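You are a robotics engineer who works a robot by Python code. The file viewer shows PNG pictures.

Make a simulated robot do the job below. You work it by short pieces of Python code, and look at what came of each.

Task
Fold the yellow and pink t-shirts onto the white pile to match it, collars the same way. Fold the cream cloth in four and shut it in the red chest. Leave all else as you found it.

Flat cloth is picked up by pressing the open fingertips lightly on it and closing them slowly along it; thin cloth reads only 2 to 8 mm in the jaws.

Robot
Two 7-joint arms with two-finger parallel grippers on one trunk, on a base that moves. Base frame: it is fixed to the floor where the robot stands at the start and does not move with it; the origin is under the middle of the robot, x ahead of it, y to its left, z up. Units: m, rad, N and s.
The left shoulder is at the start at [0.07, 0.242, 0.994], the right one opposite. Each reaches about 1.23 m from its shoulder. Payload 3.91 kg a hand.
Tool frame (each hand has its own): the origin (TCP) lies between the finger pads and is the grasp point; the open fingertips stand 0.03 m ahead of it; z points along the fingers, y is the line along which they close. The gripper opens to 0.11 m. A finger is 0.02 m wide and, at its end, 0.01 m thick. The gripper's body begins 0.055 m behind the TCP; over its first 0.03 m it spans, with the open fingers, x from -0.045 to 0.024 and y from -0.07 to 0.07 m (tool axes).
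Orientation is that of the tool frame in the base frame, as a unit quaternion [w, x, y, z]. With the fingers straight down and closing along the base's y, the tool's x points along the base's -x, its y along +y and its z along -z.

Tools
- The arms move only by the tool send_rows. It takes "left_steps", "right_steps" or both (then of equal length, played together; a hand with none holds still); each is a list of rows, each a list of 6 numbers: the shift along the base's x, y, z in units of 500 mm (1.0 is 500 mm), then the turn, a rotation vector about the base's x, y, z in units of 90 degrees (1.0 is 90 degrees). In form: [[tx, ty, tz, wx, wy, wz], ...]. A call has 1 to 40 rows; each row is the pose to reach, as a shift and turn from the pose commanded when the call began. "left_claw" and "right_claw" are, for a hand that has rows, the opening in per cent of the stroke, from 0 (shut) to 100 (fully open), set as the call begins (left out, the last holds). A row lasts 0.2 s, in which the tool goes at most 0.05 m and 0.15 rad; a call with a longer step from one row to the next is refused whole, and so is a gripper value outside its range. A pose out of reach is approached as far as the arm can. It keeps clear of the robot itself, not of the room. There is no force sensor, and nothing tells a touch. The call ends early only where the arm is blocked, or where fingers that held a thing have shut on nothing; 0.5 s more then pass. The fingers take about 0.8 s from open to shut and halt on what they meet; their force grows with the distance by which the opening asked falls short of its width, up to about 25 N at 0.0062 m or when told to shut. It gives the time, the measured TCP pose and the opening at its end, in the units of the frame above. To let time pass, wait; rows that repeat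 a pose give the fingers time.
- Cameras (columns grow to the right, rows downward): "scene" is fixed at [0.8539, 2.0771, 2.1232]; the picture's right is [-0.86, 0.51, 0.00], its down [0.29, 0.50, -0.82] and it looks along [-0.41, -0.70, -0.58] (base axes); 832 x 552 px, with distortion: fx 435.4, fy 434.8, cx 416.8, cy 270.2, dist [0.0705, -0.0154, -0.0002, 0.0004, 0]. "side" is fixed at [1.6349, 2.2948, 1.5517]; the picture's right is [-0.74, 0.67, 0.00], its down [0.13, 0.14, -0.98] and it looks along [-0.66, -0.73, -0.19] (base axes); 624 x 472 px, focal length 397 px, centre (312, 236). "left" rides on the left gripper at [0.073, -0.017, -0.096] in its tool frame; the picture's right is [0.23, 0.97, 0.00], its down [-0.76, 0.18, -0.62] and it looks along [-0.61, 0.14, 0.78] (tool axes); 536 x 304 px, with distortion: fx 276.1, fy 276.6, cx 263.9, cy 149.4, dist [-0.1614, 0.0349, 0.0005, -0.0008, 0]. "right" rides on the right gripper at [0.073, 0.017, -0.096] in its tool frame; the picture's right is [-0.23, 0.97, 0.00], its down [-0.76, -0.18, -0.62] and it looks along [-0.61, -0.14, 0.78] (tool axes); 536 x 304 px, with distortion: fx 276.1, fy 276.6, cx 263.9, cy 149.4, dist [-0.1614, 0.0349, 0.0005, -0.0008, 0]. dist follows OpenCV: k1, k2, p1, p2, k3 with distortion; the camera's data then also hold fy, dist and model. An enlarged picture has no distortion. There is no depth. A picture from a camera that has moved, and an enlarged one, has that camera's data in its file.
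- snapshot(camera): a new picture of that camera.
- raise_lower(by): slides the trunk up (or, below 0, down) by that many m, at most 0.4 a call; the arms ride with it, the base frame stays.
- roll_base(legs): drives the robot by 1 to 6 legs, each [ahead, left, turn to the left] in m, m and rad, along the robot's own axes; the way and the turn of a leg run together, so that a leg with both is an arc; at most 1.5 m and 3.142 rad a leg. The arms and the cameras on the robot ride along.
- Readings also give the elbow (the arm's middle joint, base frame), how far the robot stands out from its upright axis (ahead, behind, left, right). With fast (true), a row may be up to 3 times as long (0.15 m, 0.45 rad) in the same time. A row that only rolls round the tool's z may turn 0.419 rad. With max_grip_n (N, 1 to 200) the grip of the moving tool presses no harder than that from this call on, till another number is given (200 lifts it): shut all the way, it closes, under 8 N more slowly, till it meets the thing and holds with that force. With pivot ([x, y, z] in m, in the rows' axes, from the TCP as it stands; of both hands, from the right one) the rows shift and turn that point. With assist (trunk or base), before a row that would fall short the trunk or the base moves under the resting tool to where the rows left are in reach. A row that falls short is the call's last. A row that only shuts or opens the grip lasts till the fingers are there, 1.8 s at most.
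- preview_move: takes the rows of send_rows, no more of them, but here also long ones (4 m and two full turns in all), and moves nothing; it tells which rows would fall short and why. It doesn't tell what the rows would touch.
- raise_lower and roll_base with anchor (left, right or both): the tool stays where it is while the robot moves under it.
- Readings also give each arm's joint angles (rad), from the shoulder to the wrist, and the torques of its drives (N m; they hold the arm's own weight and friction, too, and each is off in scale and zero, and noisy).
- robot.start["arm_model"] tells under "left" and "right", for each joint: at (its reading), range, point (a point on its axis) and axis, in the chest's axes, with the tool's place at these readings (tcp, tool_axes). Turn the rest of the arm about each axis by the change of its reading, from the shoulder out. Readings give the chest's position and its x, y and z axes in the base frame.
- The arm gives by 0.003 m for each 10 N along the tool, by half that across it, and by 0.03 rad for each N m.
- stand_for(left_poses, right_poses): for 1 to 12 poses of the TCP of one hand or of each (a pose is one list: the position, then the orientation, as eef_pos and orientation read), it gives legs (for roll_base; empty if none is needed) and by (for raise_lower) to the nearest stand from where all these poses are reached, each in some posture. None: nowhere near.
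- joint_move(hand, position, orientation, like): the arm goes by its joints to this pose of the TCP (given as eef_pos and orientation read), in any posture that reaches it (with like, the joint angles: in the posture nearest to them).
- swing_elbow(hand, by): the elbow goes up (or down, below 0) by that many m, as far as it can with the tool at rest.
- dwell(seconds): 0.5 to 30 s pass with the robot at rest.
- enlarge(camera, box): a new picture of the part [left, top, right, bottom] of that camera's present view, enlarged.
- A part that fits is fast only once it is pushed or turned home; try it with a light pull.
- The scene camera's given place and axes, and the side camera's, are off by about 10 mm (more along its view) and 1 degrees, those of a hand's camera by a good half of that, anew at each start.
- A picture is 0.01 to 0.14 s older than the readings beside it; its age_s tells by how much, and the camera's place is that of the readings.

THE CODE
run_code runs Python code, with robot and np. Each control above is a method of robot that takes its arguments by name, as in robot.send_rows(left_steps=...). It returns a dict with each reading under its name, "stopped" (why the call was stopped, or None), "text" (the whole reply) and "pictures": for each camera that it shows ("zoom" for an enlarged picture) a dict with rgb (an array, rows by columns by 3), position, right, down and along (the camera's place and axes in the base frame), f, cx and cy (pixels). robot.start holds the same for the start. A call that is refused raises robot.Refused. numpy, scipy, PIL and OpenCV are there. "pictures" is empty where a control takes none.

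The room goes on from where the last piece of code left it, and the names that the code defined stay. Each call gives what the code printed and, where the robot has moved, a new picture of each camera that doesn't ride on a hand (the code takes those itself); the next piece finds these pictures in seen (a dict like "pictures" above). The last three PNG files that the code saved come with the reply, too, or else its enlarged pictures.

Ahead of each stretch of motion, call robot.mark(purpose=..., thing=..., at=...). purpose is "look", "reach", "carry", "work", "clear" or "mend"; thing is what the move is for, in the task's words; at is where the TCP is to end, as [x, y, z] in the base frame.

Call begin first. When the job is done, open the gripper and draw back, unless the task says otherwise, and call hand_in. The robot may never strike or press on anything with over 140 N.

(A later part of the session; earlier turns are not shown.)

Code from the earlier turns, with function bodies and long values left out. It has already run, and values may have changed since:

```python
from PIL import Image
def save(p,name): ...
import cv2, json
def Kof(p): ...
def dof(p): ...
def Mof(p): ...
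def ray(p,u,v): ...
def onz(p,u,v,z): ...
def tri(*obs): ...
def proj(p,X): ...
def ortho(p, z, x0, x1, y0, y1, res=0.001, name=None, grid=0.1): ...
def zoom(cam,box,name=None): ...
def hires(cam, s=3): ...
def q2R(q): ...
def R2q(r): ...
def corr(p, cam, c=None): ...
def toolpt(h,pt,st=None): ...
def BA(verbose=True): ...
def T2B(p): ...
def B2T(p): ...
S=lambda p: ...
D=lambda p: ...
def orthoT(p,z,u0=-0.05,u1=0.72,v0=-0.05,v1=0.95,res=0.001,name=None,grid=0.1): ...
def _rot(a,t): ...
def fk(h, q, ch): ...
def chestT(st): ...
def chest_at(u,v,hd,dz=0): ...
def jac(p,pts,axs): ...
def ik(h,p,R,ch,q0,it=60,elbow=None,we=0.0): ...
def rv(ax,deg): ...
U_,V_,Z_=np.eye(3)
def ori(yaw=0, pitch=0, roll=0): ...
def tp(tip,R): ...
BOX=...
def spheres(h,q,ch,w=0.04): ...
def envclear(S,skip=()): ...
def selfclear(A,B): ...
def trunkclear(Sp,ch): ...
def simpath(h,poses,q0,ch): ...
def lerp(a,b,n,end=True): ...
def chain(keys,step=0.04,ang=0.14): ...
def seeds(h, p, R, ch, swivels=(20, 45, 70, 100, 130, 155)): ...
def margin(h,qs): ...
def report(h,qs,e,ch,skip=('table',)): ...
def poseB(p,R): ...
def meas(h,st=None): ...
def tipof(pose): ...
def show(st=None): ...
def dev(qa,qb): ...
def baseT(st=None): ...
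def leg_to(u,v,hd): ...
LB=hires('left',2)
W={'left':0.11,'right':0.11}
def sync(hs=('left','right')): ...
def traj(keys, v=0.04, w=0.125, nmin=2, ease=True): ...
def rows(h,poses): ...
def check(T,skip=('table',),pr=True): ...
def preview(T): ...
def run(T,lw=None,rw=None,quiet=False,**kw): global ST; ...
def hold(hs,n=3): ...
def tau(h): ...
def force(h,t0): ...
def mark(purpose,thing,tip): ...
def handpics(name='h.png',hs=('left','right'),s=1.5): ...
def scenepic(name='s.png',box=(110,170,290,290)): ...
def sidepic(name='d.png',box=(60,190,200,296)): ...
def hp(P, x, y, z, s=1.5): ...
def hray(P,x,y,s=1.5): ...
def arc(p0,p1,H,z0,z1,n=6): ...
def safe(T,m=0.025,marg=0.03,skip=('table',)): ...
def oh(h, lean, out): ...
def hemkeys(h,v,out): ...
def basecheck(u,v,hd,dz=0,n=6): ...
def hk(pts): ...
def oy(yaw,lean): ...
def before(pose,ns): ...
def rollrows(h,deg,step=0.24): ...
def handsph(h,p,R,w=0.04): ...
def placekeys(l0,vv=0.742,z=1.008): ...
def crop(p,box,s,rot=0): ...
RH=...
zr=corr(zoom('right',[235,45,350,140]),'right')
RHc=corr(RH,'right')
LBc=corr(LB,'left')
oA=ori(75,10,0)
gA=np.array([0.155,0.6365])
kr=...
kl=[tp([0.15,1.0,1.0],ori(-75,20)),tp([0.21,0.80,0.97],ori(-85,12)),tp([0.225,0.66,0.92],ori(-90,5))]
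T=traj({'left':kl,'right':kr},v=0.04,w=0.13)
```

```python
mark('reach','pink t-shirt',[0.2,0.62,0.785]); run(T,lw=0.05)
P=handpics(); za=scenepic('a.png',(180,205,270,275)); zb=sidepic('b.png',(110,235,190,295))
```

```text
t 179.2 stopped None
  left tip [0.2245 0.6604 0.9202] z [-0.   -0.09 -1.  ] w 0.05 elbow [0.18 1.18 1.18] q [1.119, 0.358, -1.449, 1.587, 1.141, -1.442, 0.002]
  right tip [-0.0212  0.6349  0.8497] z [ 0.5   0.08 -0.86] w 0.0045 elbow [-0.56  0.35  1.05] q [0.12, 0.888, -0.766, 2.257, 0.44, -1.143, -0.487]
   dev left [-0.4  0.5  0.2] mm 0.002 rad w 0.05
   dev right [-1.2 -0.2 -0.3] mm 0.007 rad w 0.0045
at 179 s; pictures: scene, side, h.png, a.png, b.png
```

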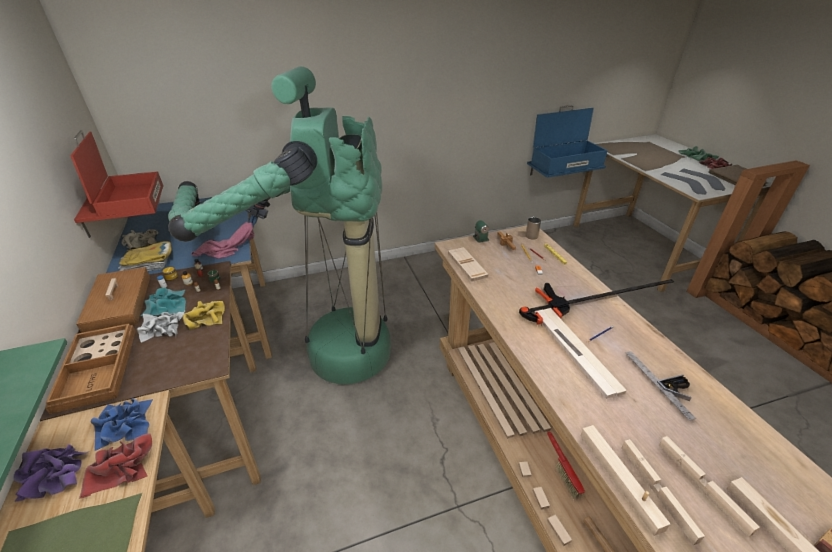

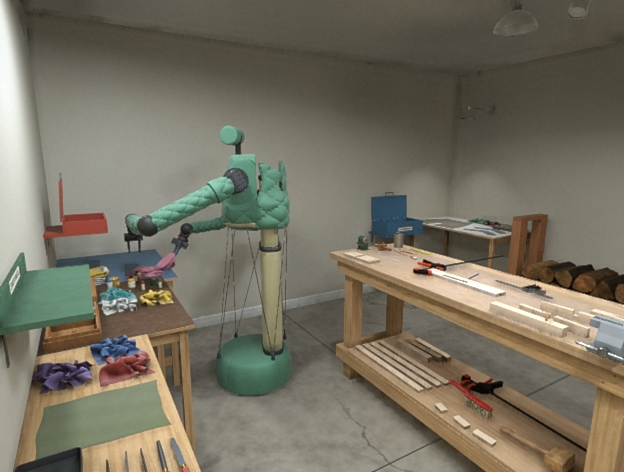

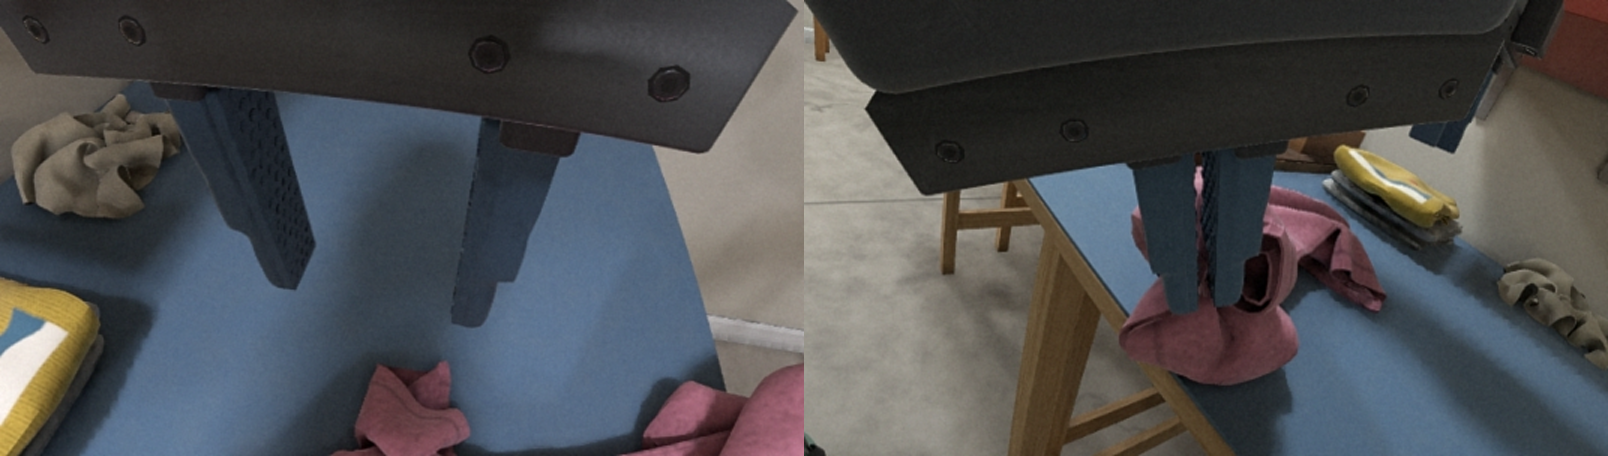

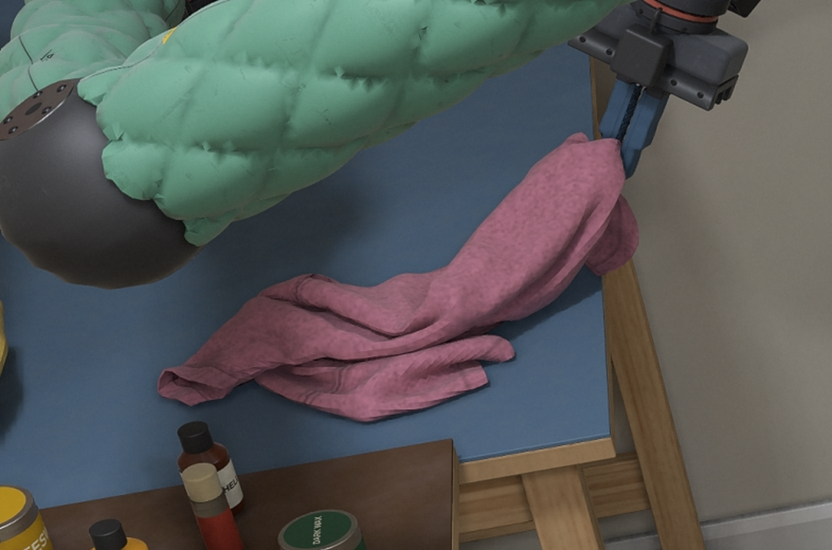

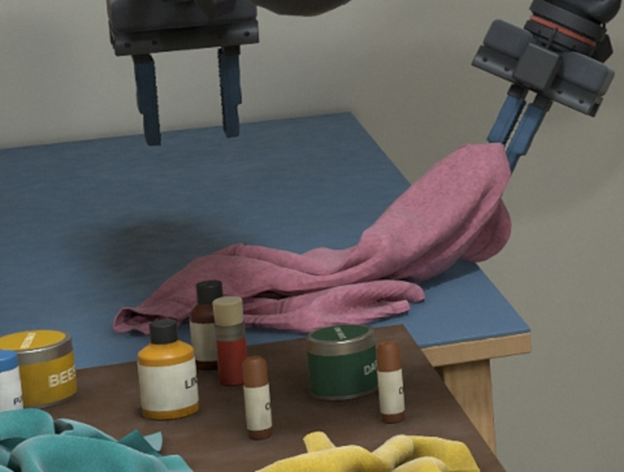

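```python
def bright(im,g=0.75): return (255*(im/255.)**g).astype(np.uint8)
def hz(h,box15,name,off=None):
    # box in the flipped 1.5x side-by-side picture
    off=(804 if h=='right' else 0) if off is None else off
    x0,y0,x1,y1=box15; b=[535-(x1-off)/1.5,303-y1/1.5,535-(x0-off)/1.5,303-y0/1.5]
    b=[max(0,b[0]),max(0,b[1]),min(536,b[2]),min(304,b[3])]
    p=corr(zoom(h,b),h); im=cv2.resize(bright(p['rgb'])[::-1,::-1],None,fx=2,fy=2,interpolation=cv2.INTER_CUBIC); Image.fromarray(im).save(name); return p
def zr_(p,x,y): H_,W_=p['rgb'].shape[:2]; return (p,W_-1-((x+.5)/2-.5),H_-1-((y+.5)/2-.5))
zl=hz('left',(300,330,520,456),'a.png'); zr=hz('right',(1180,170,1440,330),'b.png')
zc=scenepic('c.png',(190,230,245,267))
```

```text
at 179 s; pictures: a.png, b.png, c.png
```

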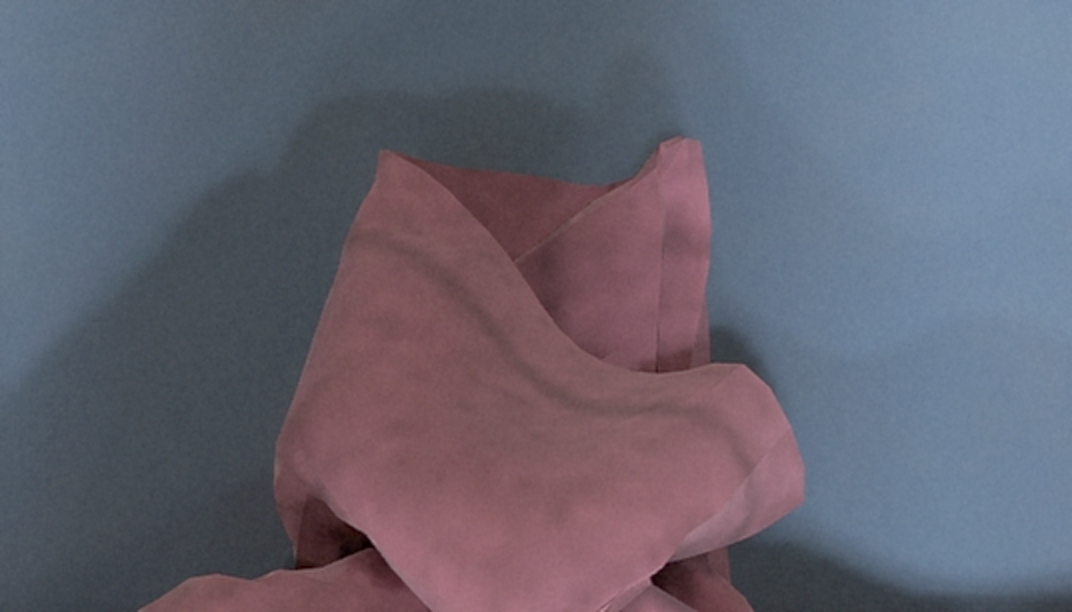

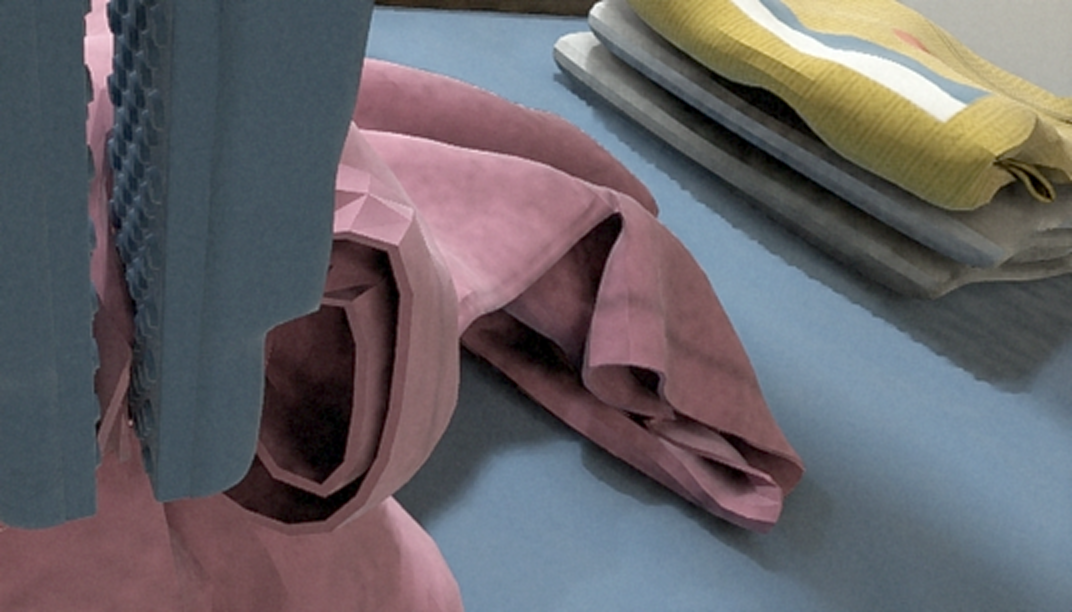

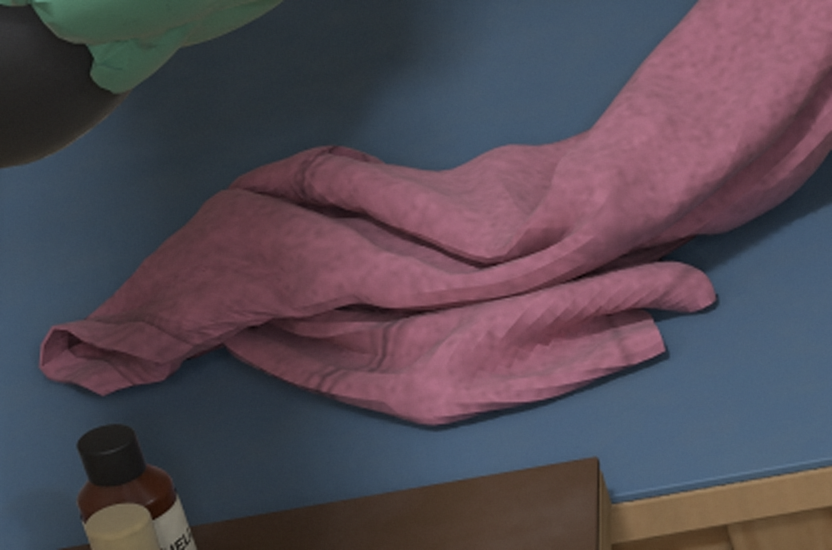

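```python
kr=[tp([0.0,0.625,0.90],rv(V_,-32)@ori(70,5,0)),tp([0.06,0.60,1.05],rv(V_,-48)@ori(80,0,0)),tp([0.14,0.50,1.25],oy(90,65)),tp([0.22,0.36,1.39],rv(Z_,-15)@oy(90,75))]
kl=[tp([0.22,0.76,0.97],ori(-90,18)),tp([0.2,0.82,1.0],ori(-90,40)),tp([0.17,0.78,1.03],ori(-85,62)),tp([0.15,0.72,1.06],ori(-80,85))]
T=traj({'left':kl,'right':kr},v=0.04,w=0.13); W.update(left=0.08)
if safe(T,m=0.015):
    mark('work','pink t-shirt',[0.22,0.36,1.39]); run(T,lw=0.08)
    P=handpics(); za=scenepic('a.png',(130,110,300,240)); zb=sidepic('b.png',(70,150,220,275))
```

```text
left 20 rows err 0.000 marg 0.39 j4 shelf 0.092 bottles 0.109 trunk 0.21 elbow v 1.21..1.47 z 1.02..1.18 q [ 0.47  0.69 -0.94  2.1   0.68 -0.27  0.1 ] handtable 0.187
right 20 rows err 0.000 marg 0.11 j4 pink 0.148 rwall 0.191 trunk 0.24 elbow v 0.25..0.35 z 1.05..1.20 q [ 0.8   0.96 -0.49  2.07  0.54 -1.07 -0.86] handtable 0.118
arms apart 0.189 at row 0
t 184.0 stopped None
  left tip [0.1504 0.7204 1.0607] z [ 0.17 -0.98 -0.09] w 0.0801 elbow [0.   1.43 1.02] q [0.452, 0.677, -0.925, 2.096, 0.698, -0.274, 0.07]
  right tip [0.2192 0.3596 1.3892] z [ 0.93 -0.25 -0.26] w 0.0041 elbow [-0.4   0.26  1.2 ] q [0.801, 0.96, -0.487, 2.084, 0.538, -1.065, -0.857]
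   dev left [0.4 0.4 0.7] mm 0.003 rad w 0.0801
   dev right [-0.8 -0.3 -0.8] mm 0.003 rad w 0.0041
at 185 s; pictures: scene, side, h.png, a.png, b.png
```

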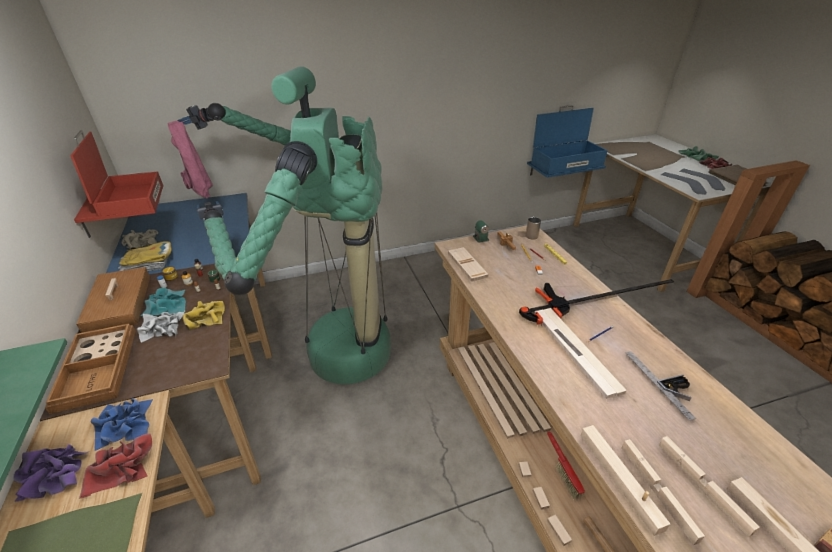

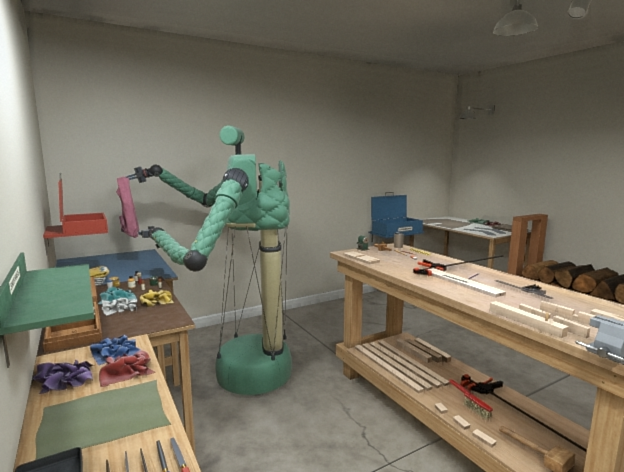

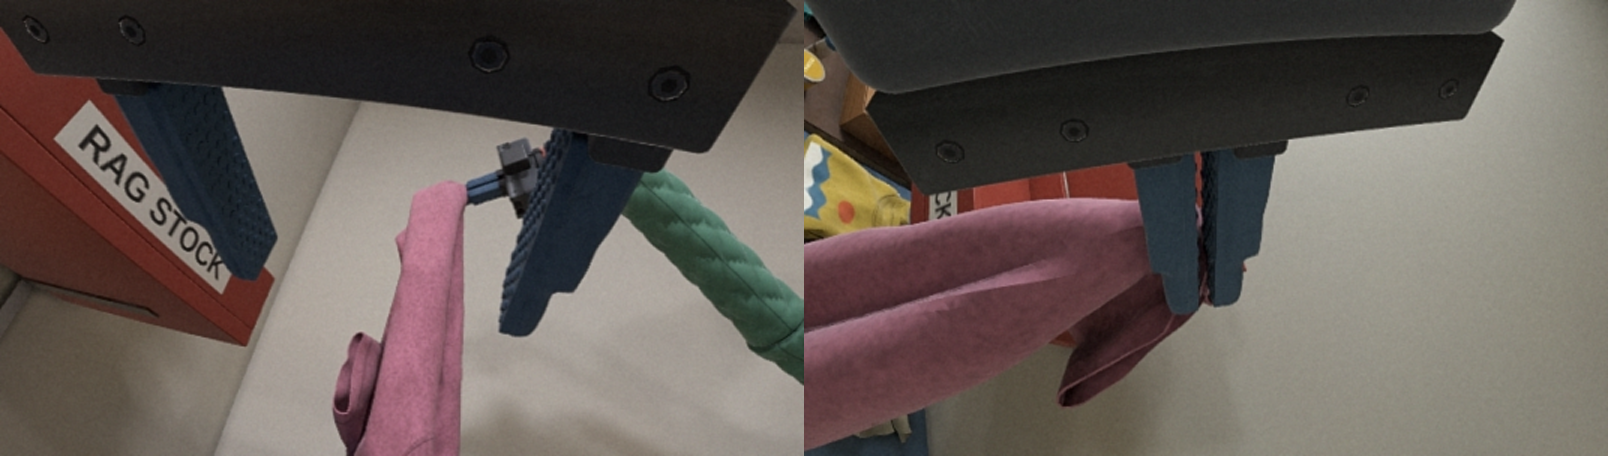

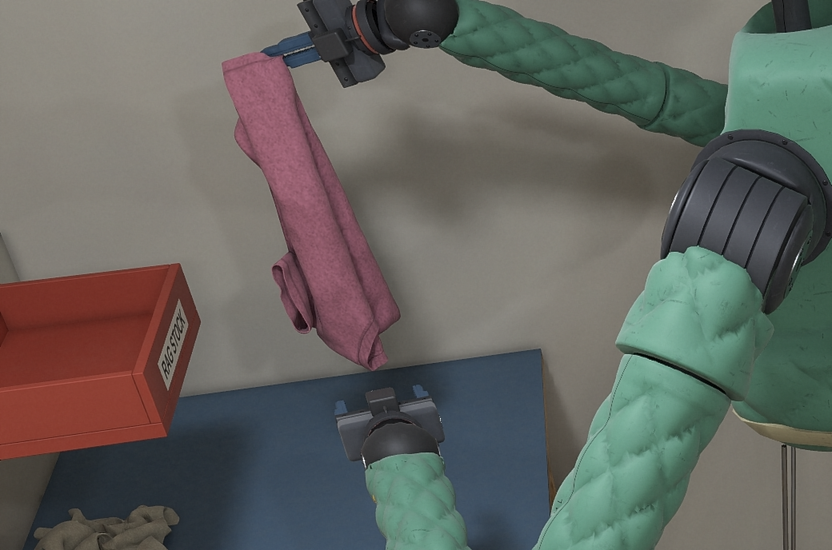

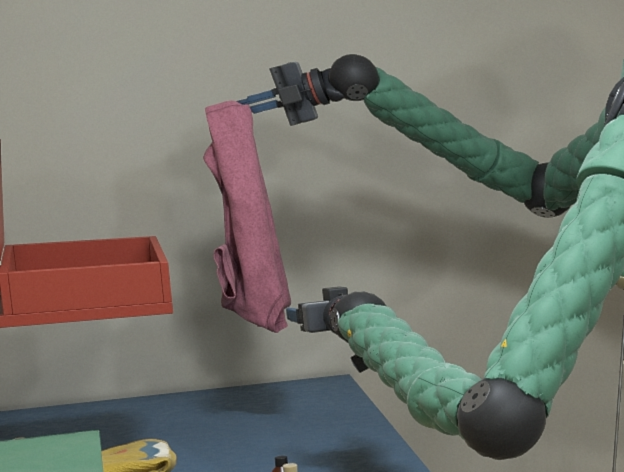

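```python
ST=robot.dwell(seconds=1.5)
za=scenepic('a.png',(155,112,225,168)); zb=sidepic('b.png',(105,165,165,215))
zr=hz('right',(960,170,1400,440),'c.png')
```

```text
at 189 s; pictures: scene, side, a.png, b.png, c.png
```

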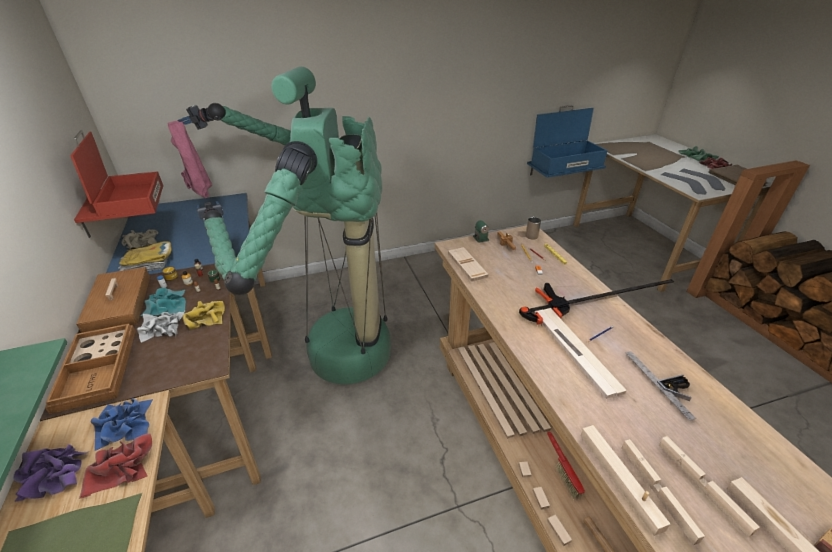

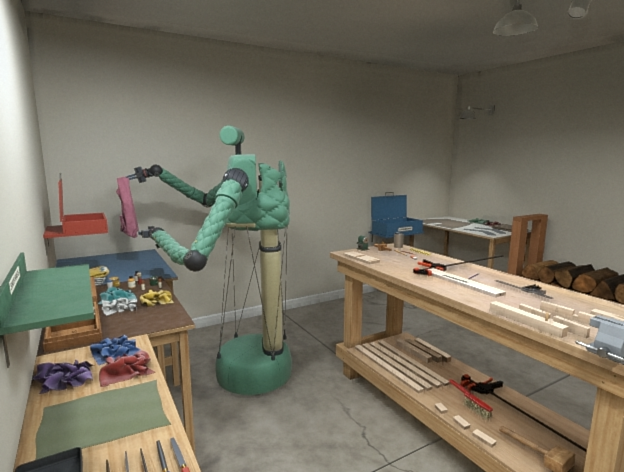

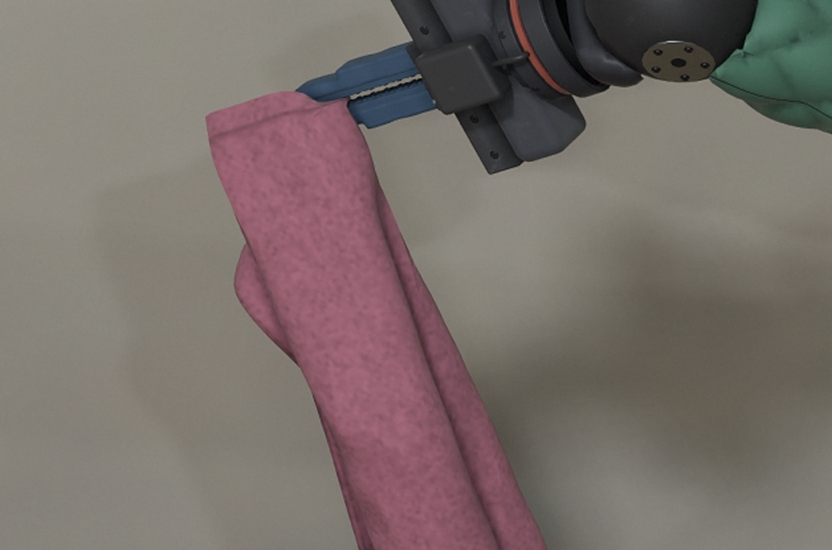

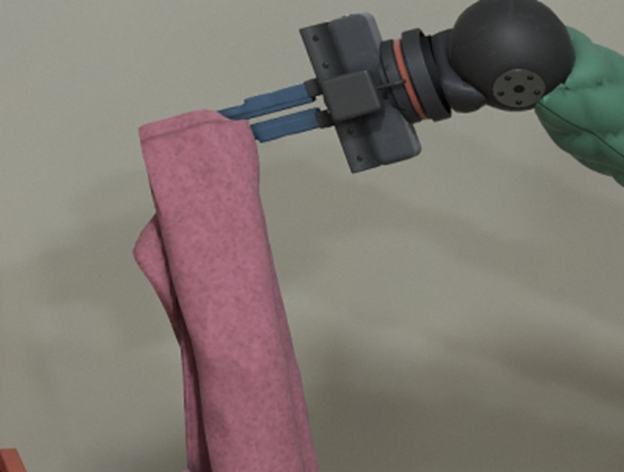

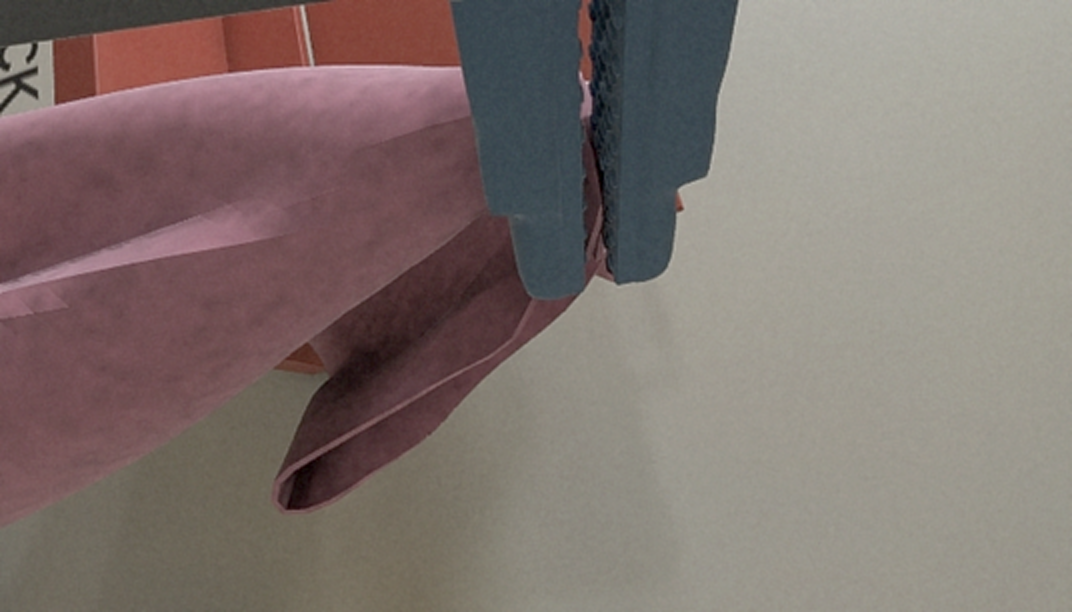

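```python
zl=hz('left',(300,160,560,310),'a.png'); zl2=hz('left',(250,300,520,456),'b.png'); zc=scenepic('c.png',(160,150,240,203))
```

```text
at 189 s; pictures: a.png, b.png, c.png
```

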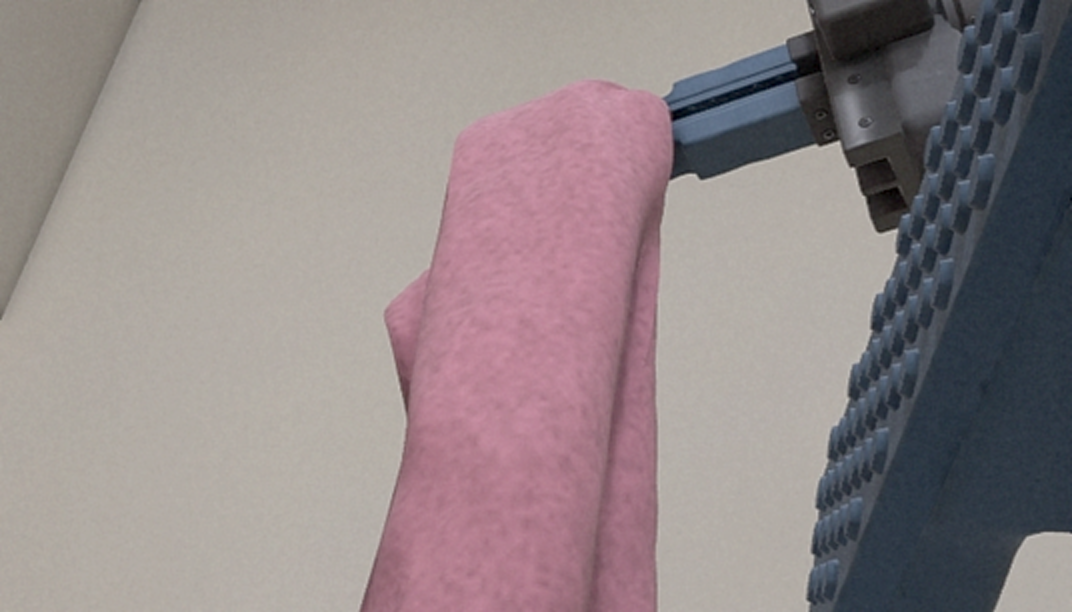

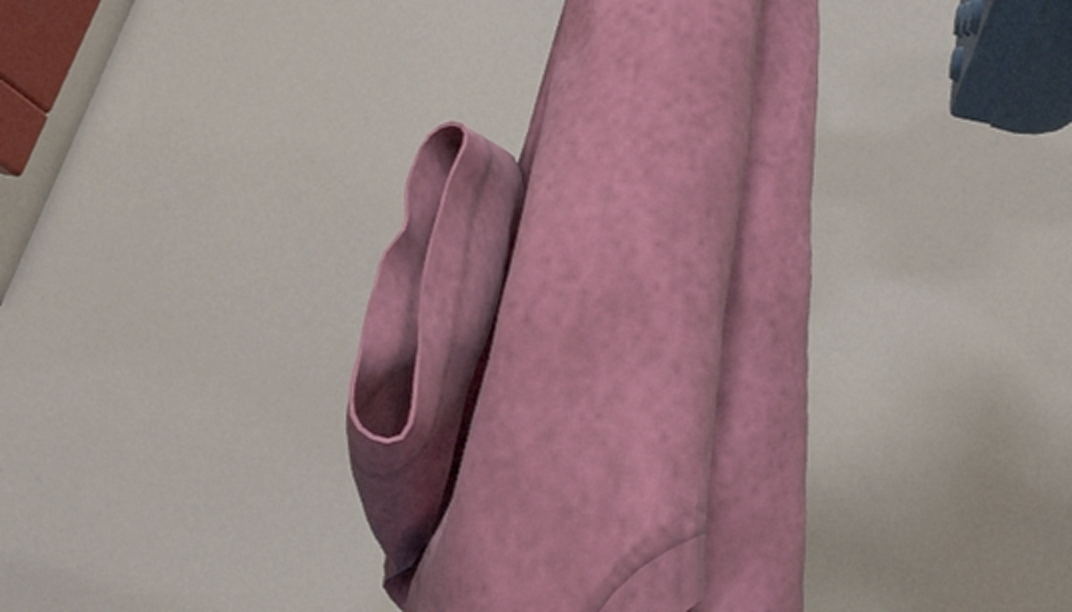

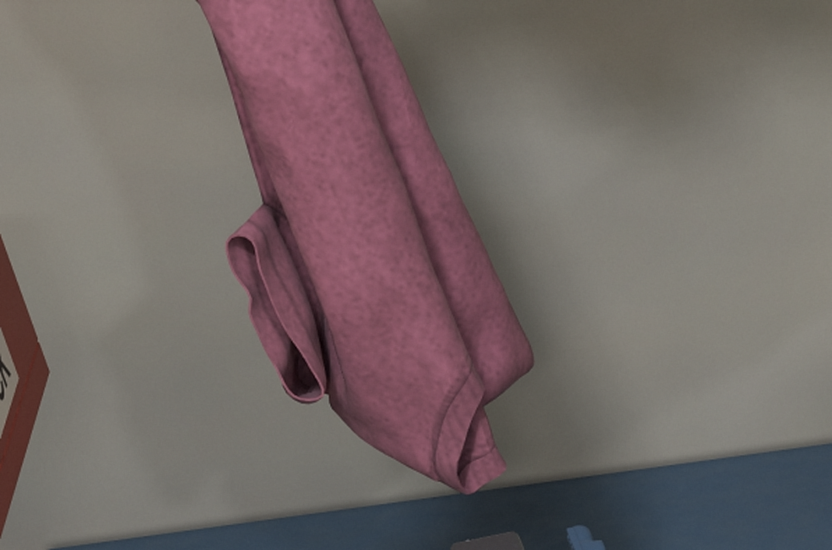

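```python
def T3(*o):
    X,e=tri(*o); print(B2T(X),np.round(e,4)); return B2T(X)
C=T3((za,236,285),(zb,134,255),zr_(zl,386,312),zr_(zr,280,505))
T3(zr_(zl,386,312),zr_(zr,280,505))
print('loop far'); T3((za,206,116),(zb,139,126),zr_(zl,458,137))
print('loop near'); T3((za,292,92),(zb,210,110),zr_(zl,585,80))
print('cuff'); T3((zc,238,236),zr_(zl2,452,123)); T3((zc,305,402),zr_(zl2,385,443))
zd=sidepic('a.png',(105,200,155,245))
print('collar'); print(meas('right'))
```

```text
[0.2826 0.3511 1.297 ] [0.005  0.0035 0.0175 0.0158]
[0.2832 0.3485 1.3004] [0.0164 0.0164]
loop far
[0.2721 0.3664 1.3907] [0.002  0.0038 0.0056]
loop near
[0.2236 0.3852 1.4039] [0.0031 0.0017 0.0047]
cuff
[0.2686 0.4304 1.1388] [0.0005 0.0005]
[0.2563 0.4489 1.0479] [0.0031 0.0031]
collar
(array([0.1913, 0.3672, 1.397 ]), array([[-0.2612, -0.2503,  0.9323],
       [-0.9653,  0.0672, -0.2524],
       [ 0.0005, -0.9658, -0.2591]]))
at 189 s; pictures: a.png
```

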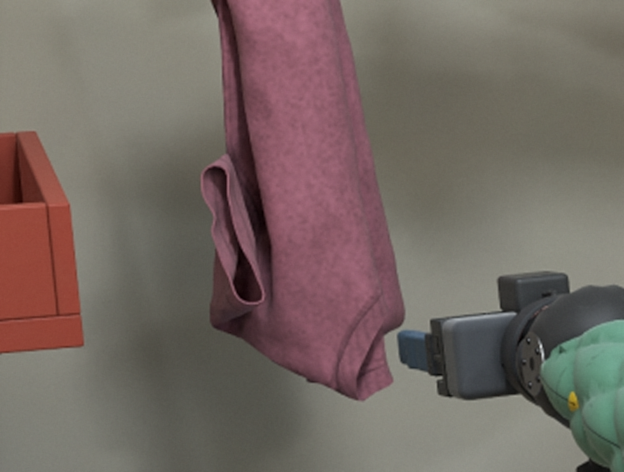

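```python
C1=T3((za,236,285),(zb,134,255),zr_(zl,386,312))
RH=corr(hires('right',2),'right'); im=bright(RH['rgb']).copy()
def draw(im,p,pts,col=(0,255,0)):
    for i,X in enumerate(pts):
        u,v=proj(p,T2B(X))[0]; cv2.circle(im,(int(u),int(v)),5,col,1); 
draw(im,RH,[C1,[0.2721,0.3664,1.3907],[0.2686,0.4304,1.1388]])
Image.fromarray(np.rot90(im,-1)).save('a.png')
o,d=ray(*zr_(zr,280,505)); pts=[B2T(o+d*t) for t in(0.14,0.16,0.18,0.2,0.22,0.24,0.26)]; print(np.array(pts))
ims=[]
for p,flip in((za,0),(zb,0),(zl,1)):
    im=p['rgb'].copy(); draw(im,p,pts); ims.append(cv2.resize(im[::-1,::-1] if flip else im,(640,440)))
Image.fromarray(np.hstack(ims)).save('b.png')
```

```text
[0.2808 0.3774 1.2997] [0.0008 0.0006 0.0006]
[[0.1886 0.3295 1.3393]
 [0.2059 0.3312 1.3295]
 [0.2232 0.333  1.3196]
 [0.2405 0.3348 1.3097]
 [0.2578 0.3366 1.2998]
 [0.2751 0.3384 1.29  ]
 [0.2924 0.3402 1.2801]]
at 189 s; pictures: a.png, b.png
```

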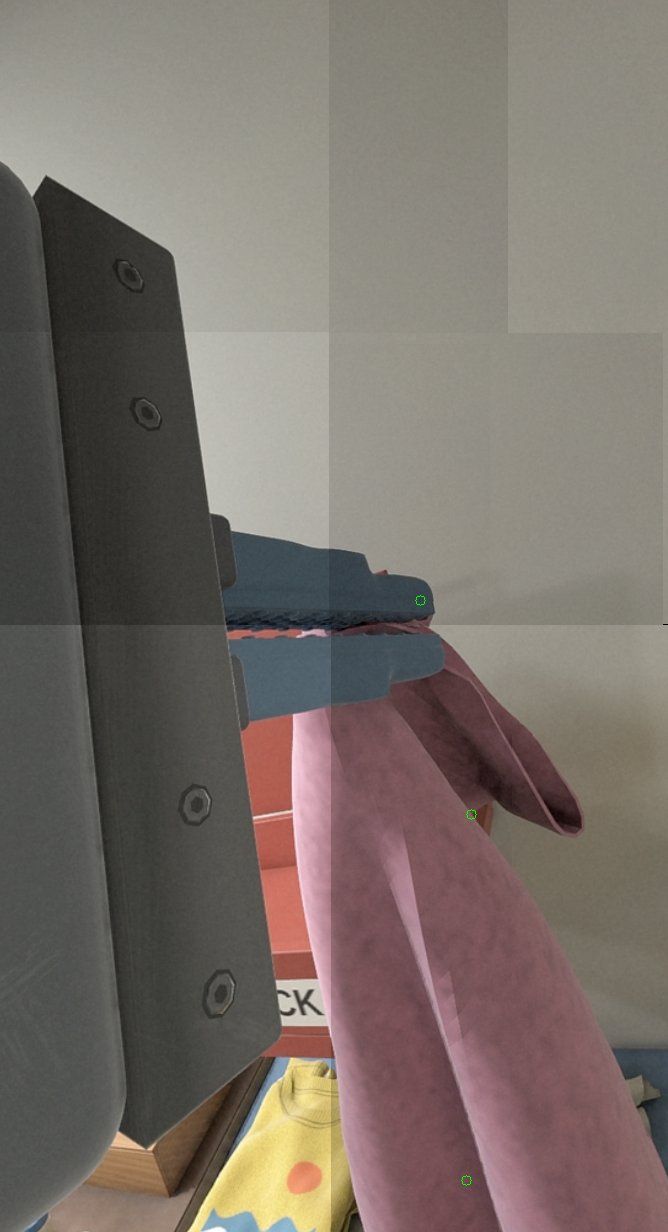

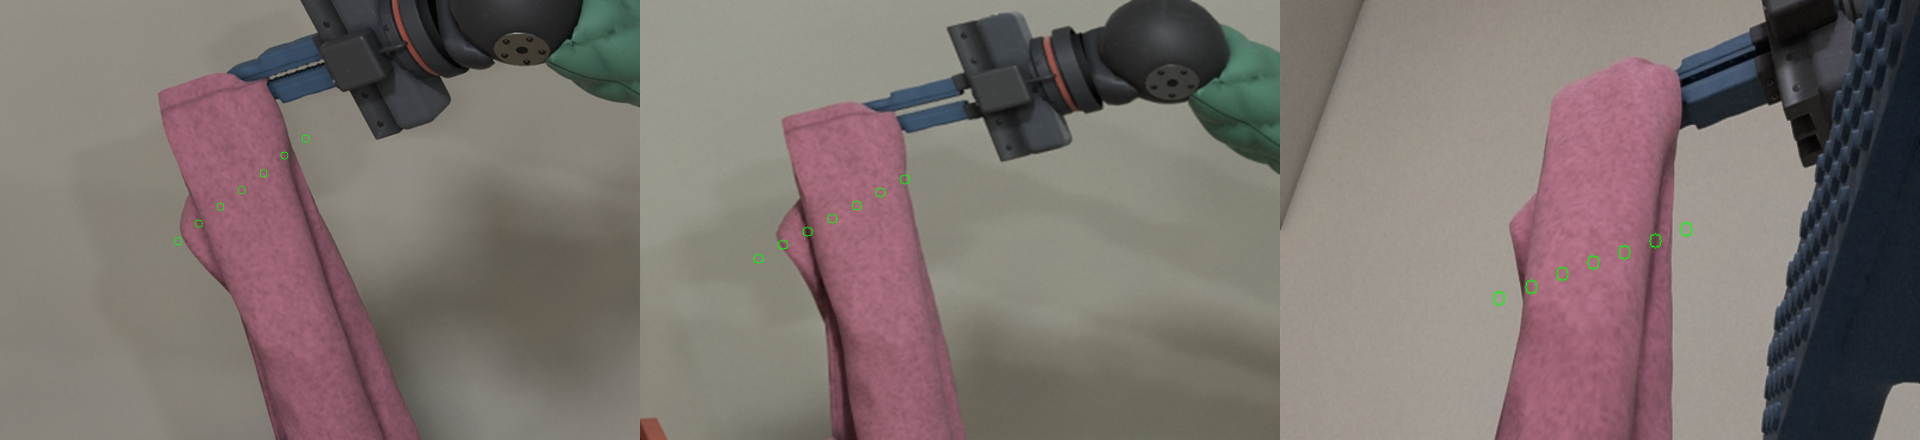

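```python
kr=[tp([0.17,0.36,1.32],rv(Z_,-10)@oy(70,50)),tp([0.14,0.36,1.27],oy(10,28)),tp([0.13,0.36,1.26],oy(-65,22))]
kl=[tp([0.15,0.70,1.07],ori(-82,85)),tp([0.14,0.66,1.09],ori(-86,85)),tp([0.14,0.62,1.11],ori(-90,82))]
T=traj({'left':kl,'right':kr},v=0.04,w=0.14)
Q=check(T); print(np.round(Q['right'][::3],2)); print(preview(T))
```

```text
left 23 rows err 0.000 marg 0.42 j4 bottles 0.110 pink 0.134 trunk 0.21 elbow v 1.34..1.42 z 1.02..1.08 q [ 0.78  0.59 -1.16  2.    0.93 -0.32  0.02] handtable 0.188
right 23 rows err 0.000 marg 0.02 j6 rwall 0.186 shelf 0.287 trunk 0.25 elbow v 0.25..0.31 z 1.12..1.21 q [ 0.75  0.72 -0.22  1.94  1.01 -1.99  1.31] handtable 0.516
arms apart 0.323 at row 22
[[ 0.8   0.97 -0.48  2.09  0.59 -1.11 -0.84]
 [ 0.79  1.   -0.46  2.08  0.86 -1.31 -0.73]
 [ 0.79  0.96 -0.43  2.05  0.97 -1.5  -0.46]
 [ 0.79  0.92 -0.4   2.    1.05 -1.65 -0.14]
 [ 0.78  0.87 -0.35  1.96  1.1  -1.77  0.19]
 [ 0.77  0.82 -0.31  1.96  1.07 -1.84  0.57]
 [ 0.75  0.77 -0.27  1.95  1.03 -1.92  0.94]
 [ 0.74  0.72 -0.22  1.94  1.01 -1.99  1.27]]
every row is in reach
at 189 s; pictures: scene, side
```

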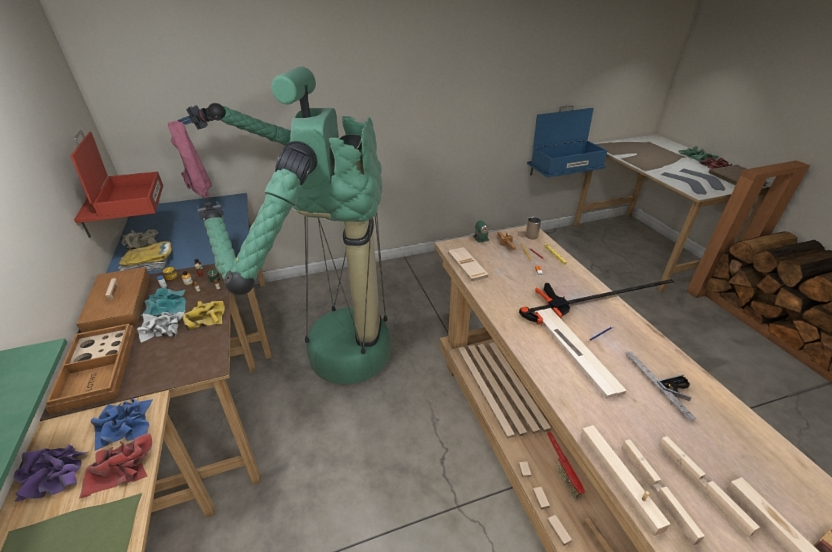

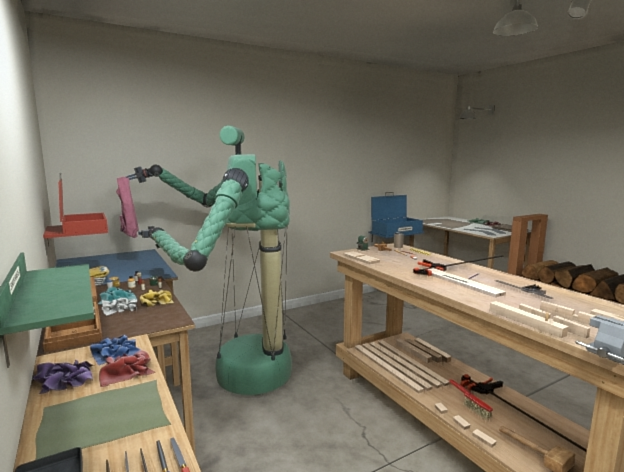

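```python
kr=[tp([0.18,0.36,1.32],rv(Z_,-10)@oy(70,52)),tp([0.15,0.36,1.26],oy(10,36)),tp([0.14,0.36,1.245],oy(-65,32))]
T=traj({'left':kl,'right':kr},v=0.04,w=0.14)
if safe(T):
    mark('work','pink t-shirt',[0.14,0.36,1.245]); run(T)
    ST=robot.dwell(seconds=0.8)
    P=handpics(); za=scenepic('a.png',(160,125,260,225)); zb=sidepic('b.png',(100,180,180,270))
```

```text
left 22 rows err 0.000 marg 0.42 j4 bottles 0.111 pink 0.135 trunk 0.21 elbow v 1.34..1.42 z 1.02..1.08 q [ 0.78  0.59 -1.16  2.    0.93 -0.32  0.02] handtable 0.188
right 22 rows err 0.000 marg 0.17 j6 rwall 0.189 shelf 0.280 trunk 0.24 elbow v 0.25..0.34 z 1.09..1.21 q [ 0.64  0.69 -0.13  1.99  0.93 -1.84  1.26] handtable 0.496
arms apart 0.303 at row 21
t 193.3 stopped None
  left tip [0.1408 0.6207 1.11  ] z [-0.   -0.99 -0.14] w 0.0801 elbow [0.11 1.34 1.08] q [0.785, 0.592, -1.162, 1.998, 0.923, -0.302, 0.026]
  right tip [0.1394 0.361  1.2448] z [ 0.53  0.   -0.85] w 0.0041 elbow [-0.36  0.31  1.12] q [0.656, 0.777, -0.206, 1.997, 0.993, -1.759, 1.319]
   dev left [ 0.8  0.7 -0.1] mm 0.003 rad w 0.0801
   dev right [-0.5  1.  -0.1] mm 0.006 rad w 0.0041
at 195 s; pictures: scene, side, h.png, a.png, b.png
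```

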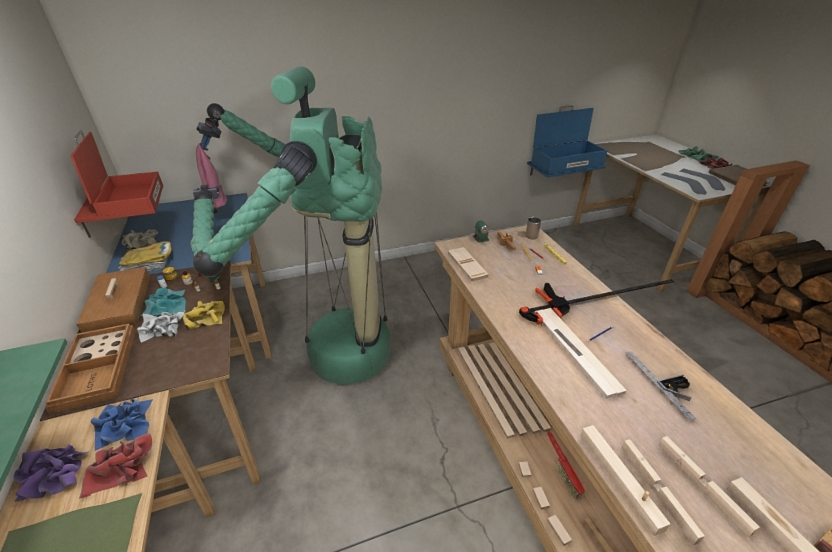

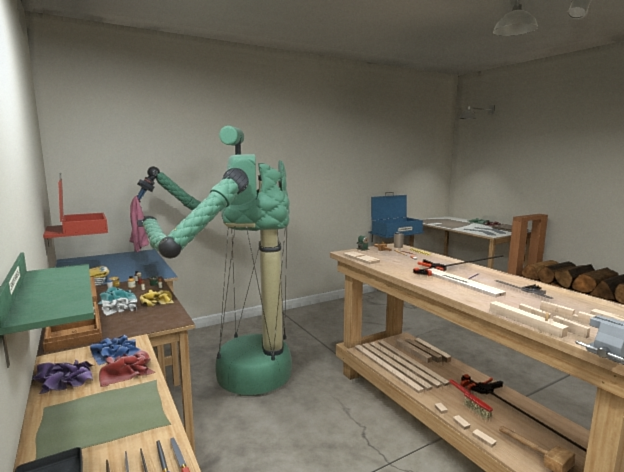

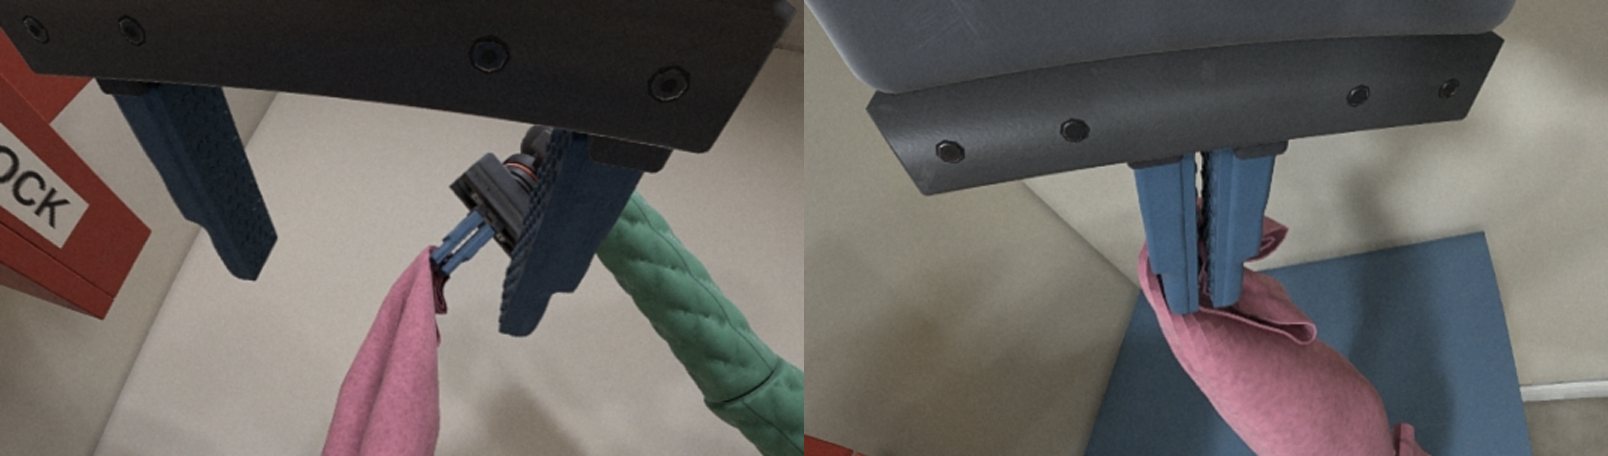

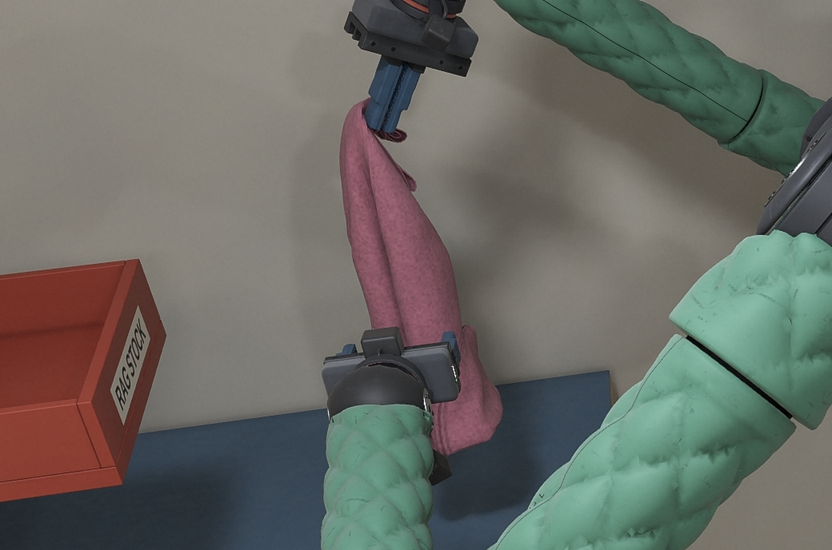

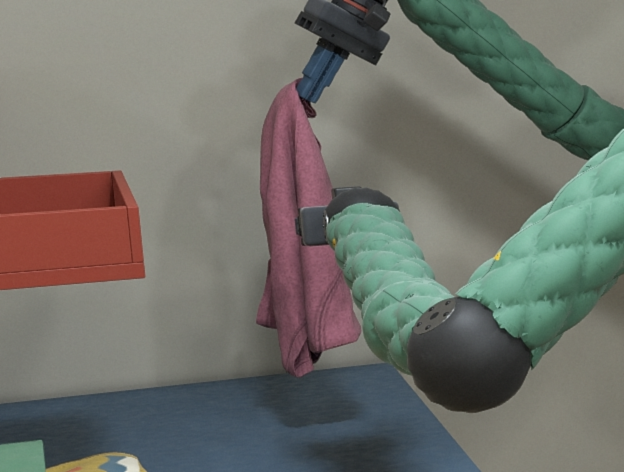

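```python
zr=hz('right',(1080,170,1440,390),'a.png'); zl=hz('left',(340,220,560,370),'b.png'); za=scenepic('c.png',(185,138,235,175))
```

```text
at 195 s; pictures: a.png, b.png, c.png
```

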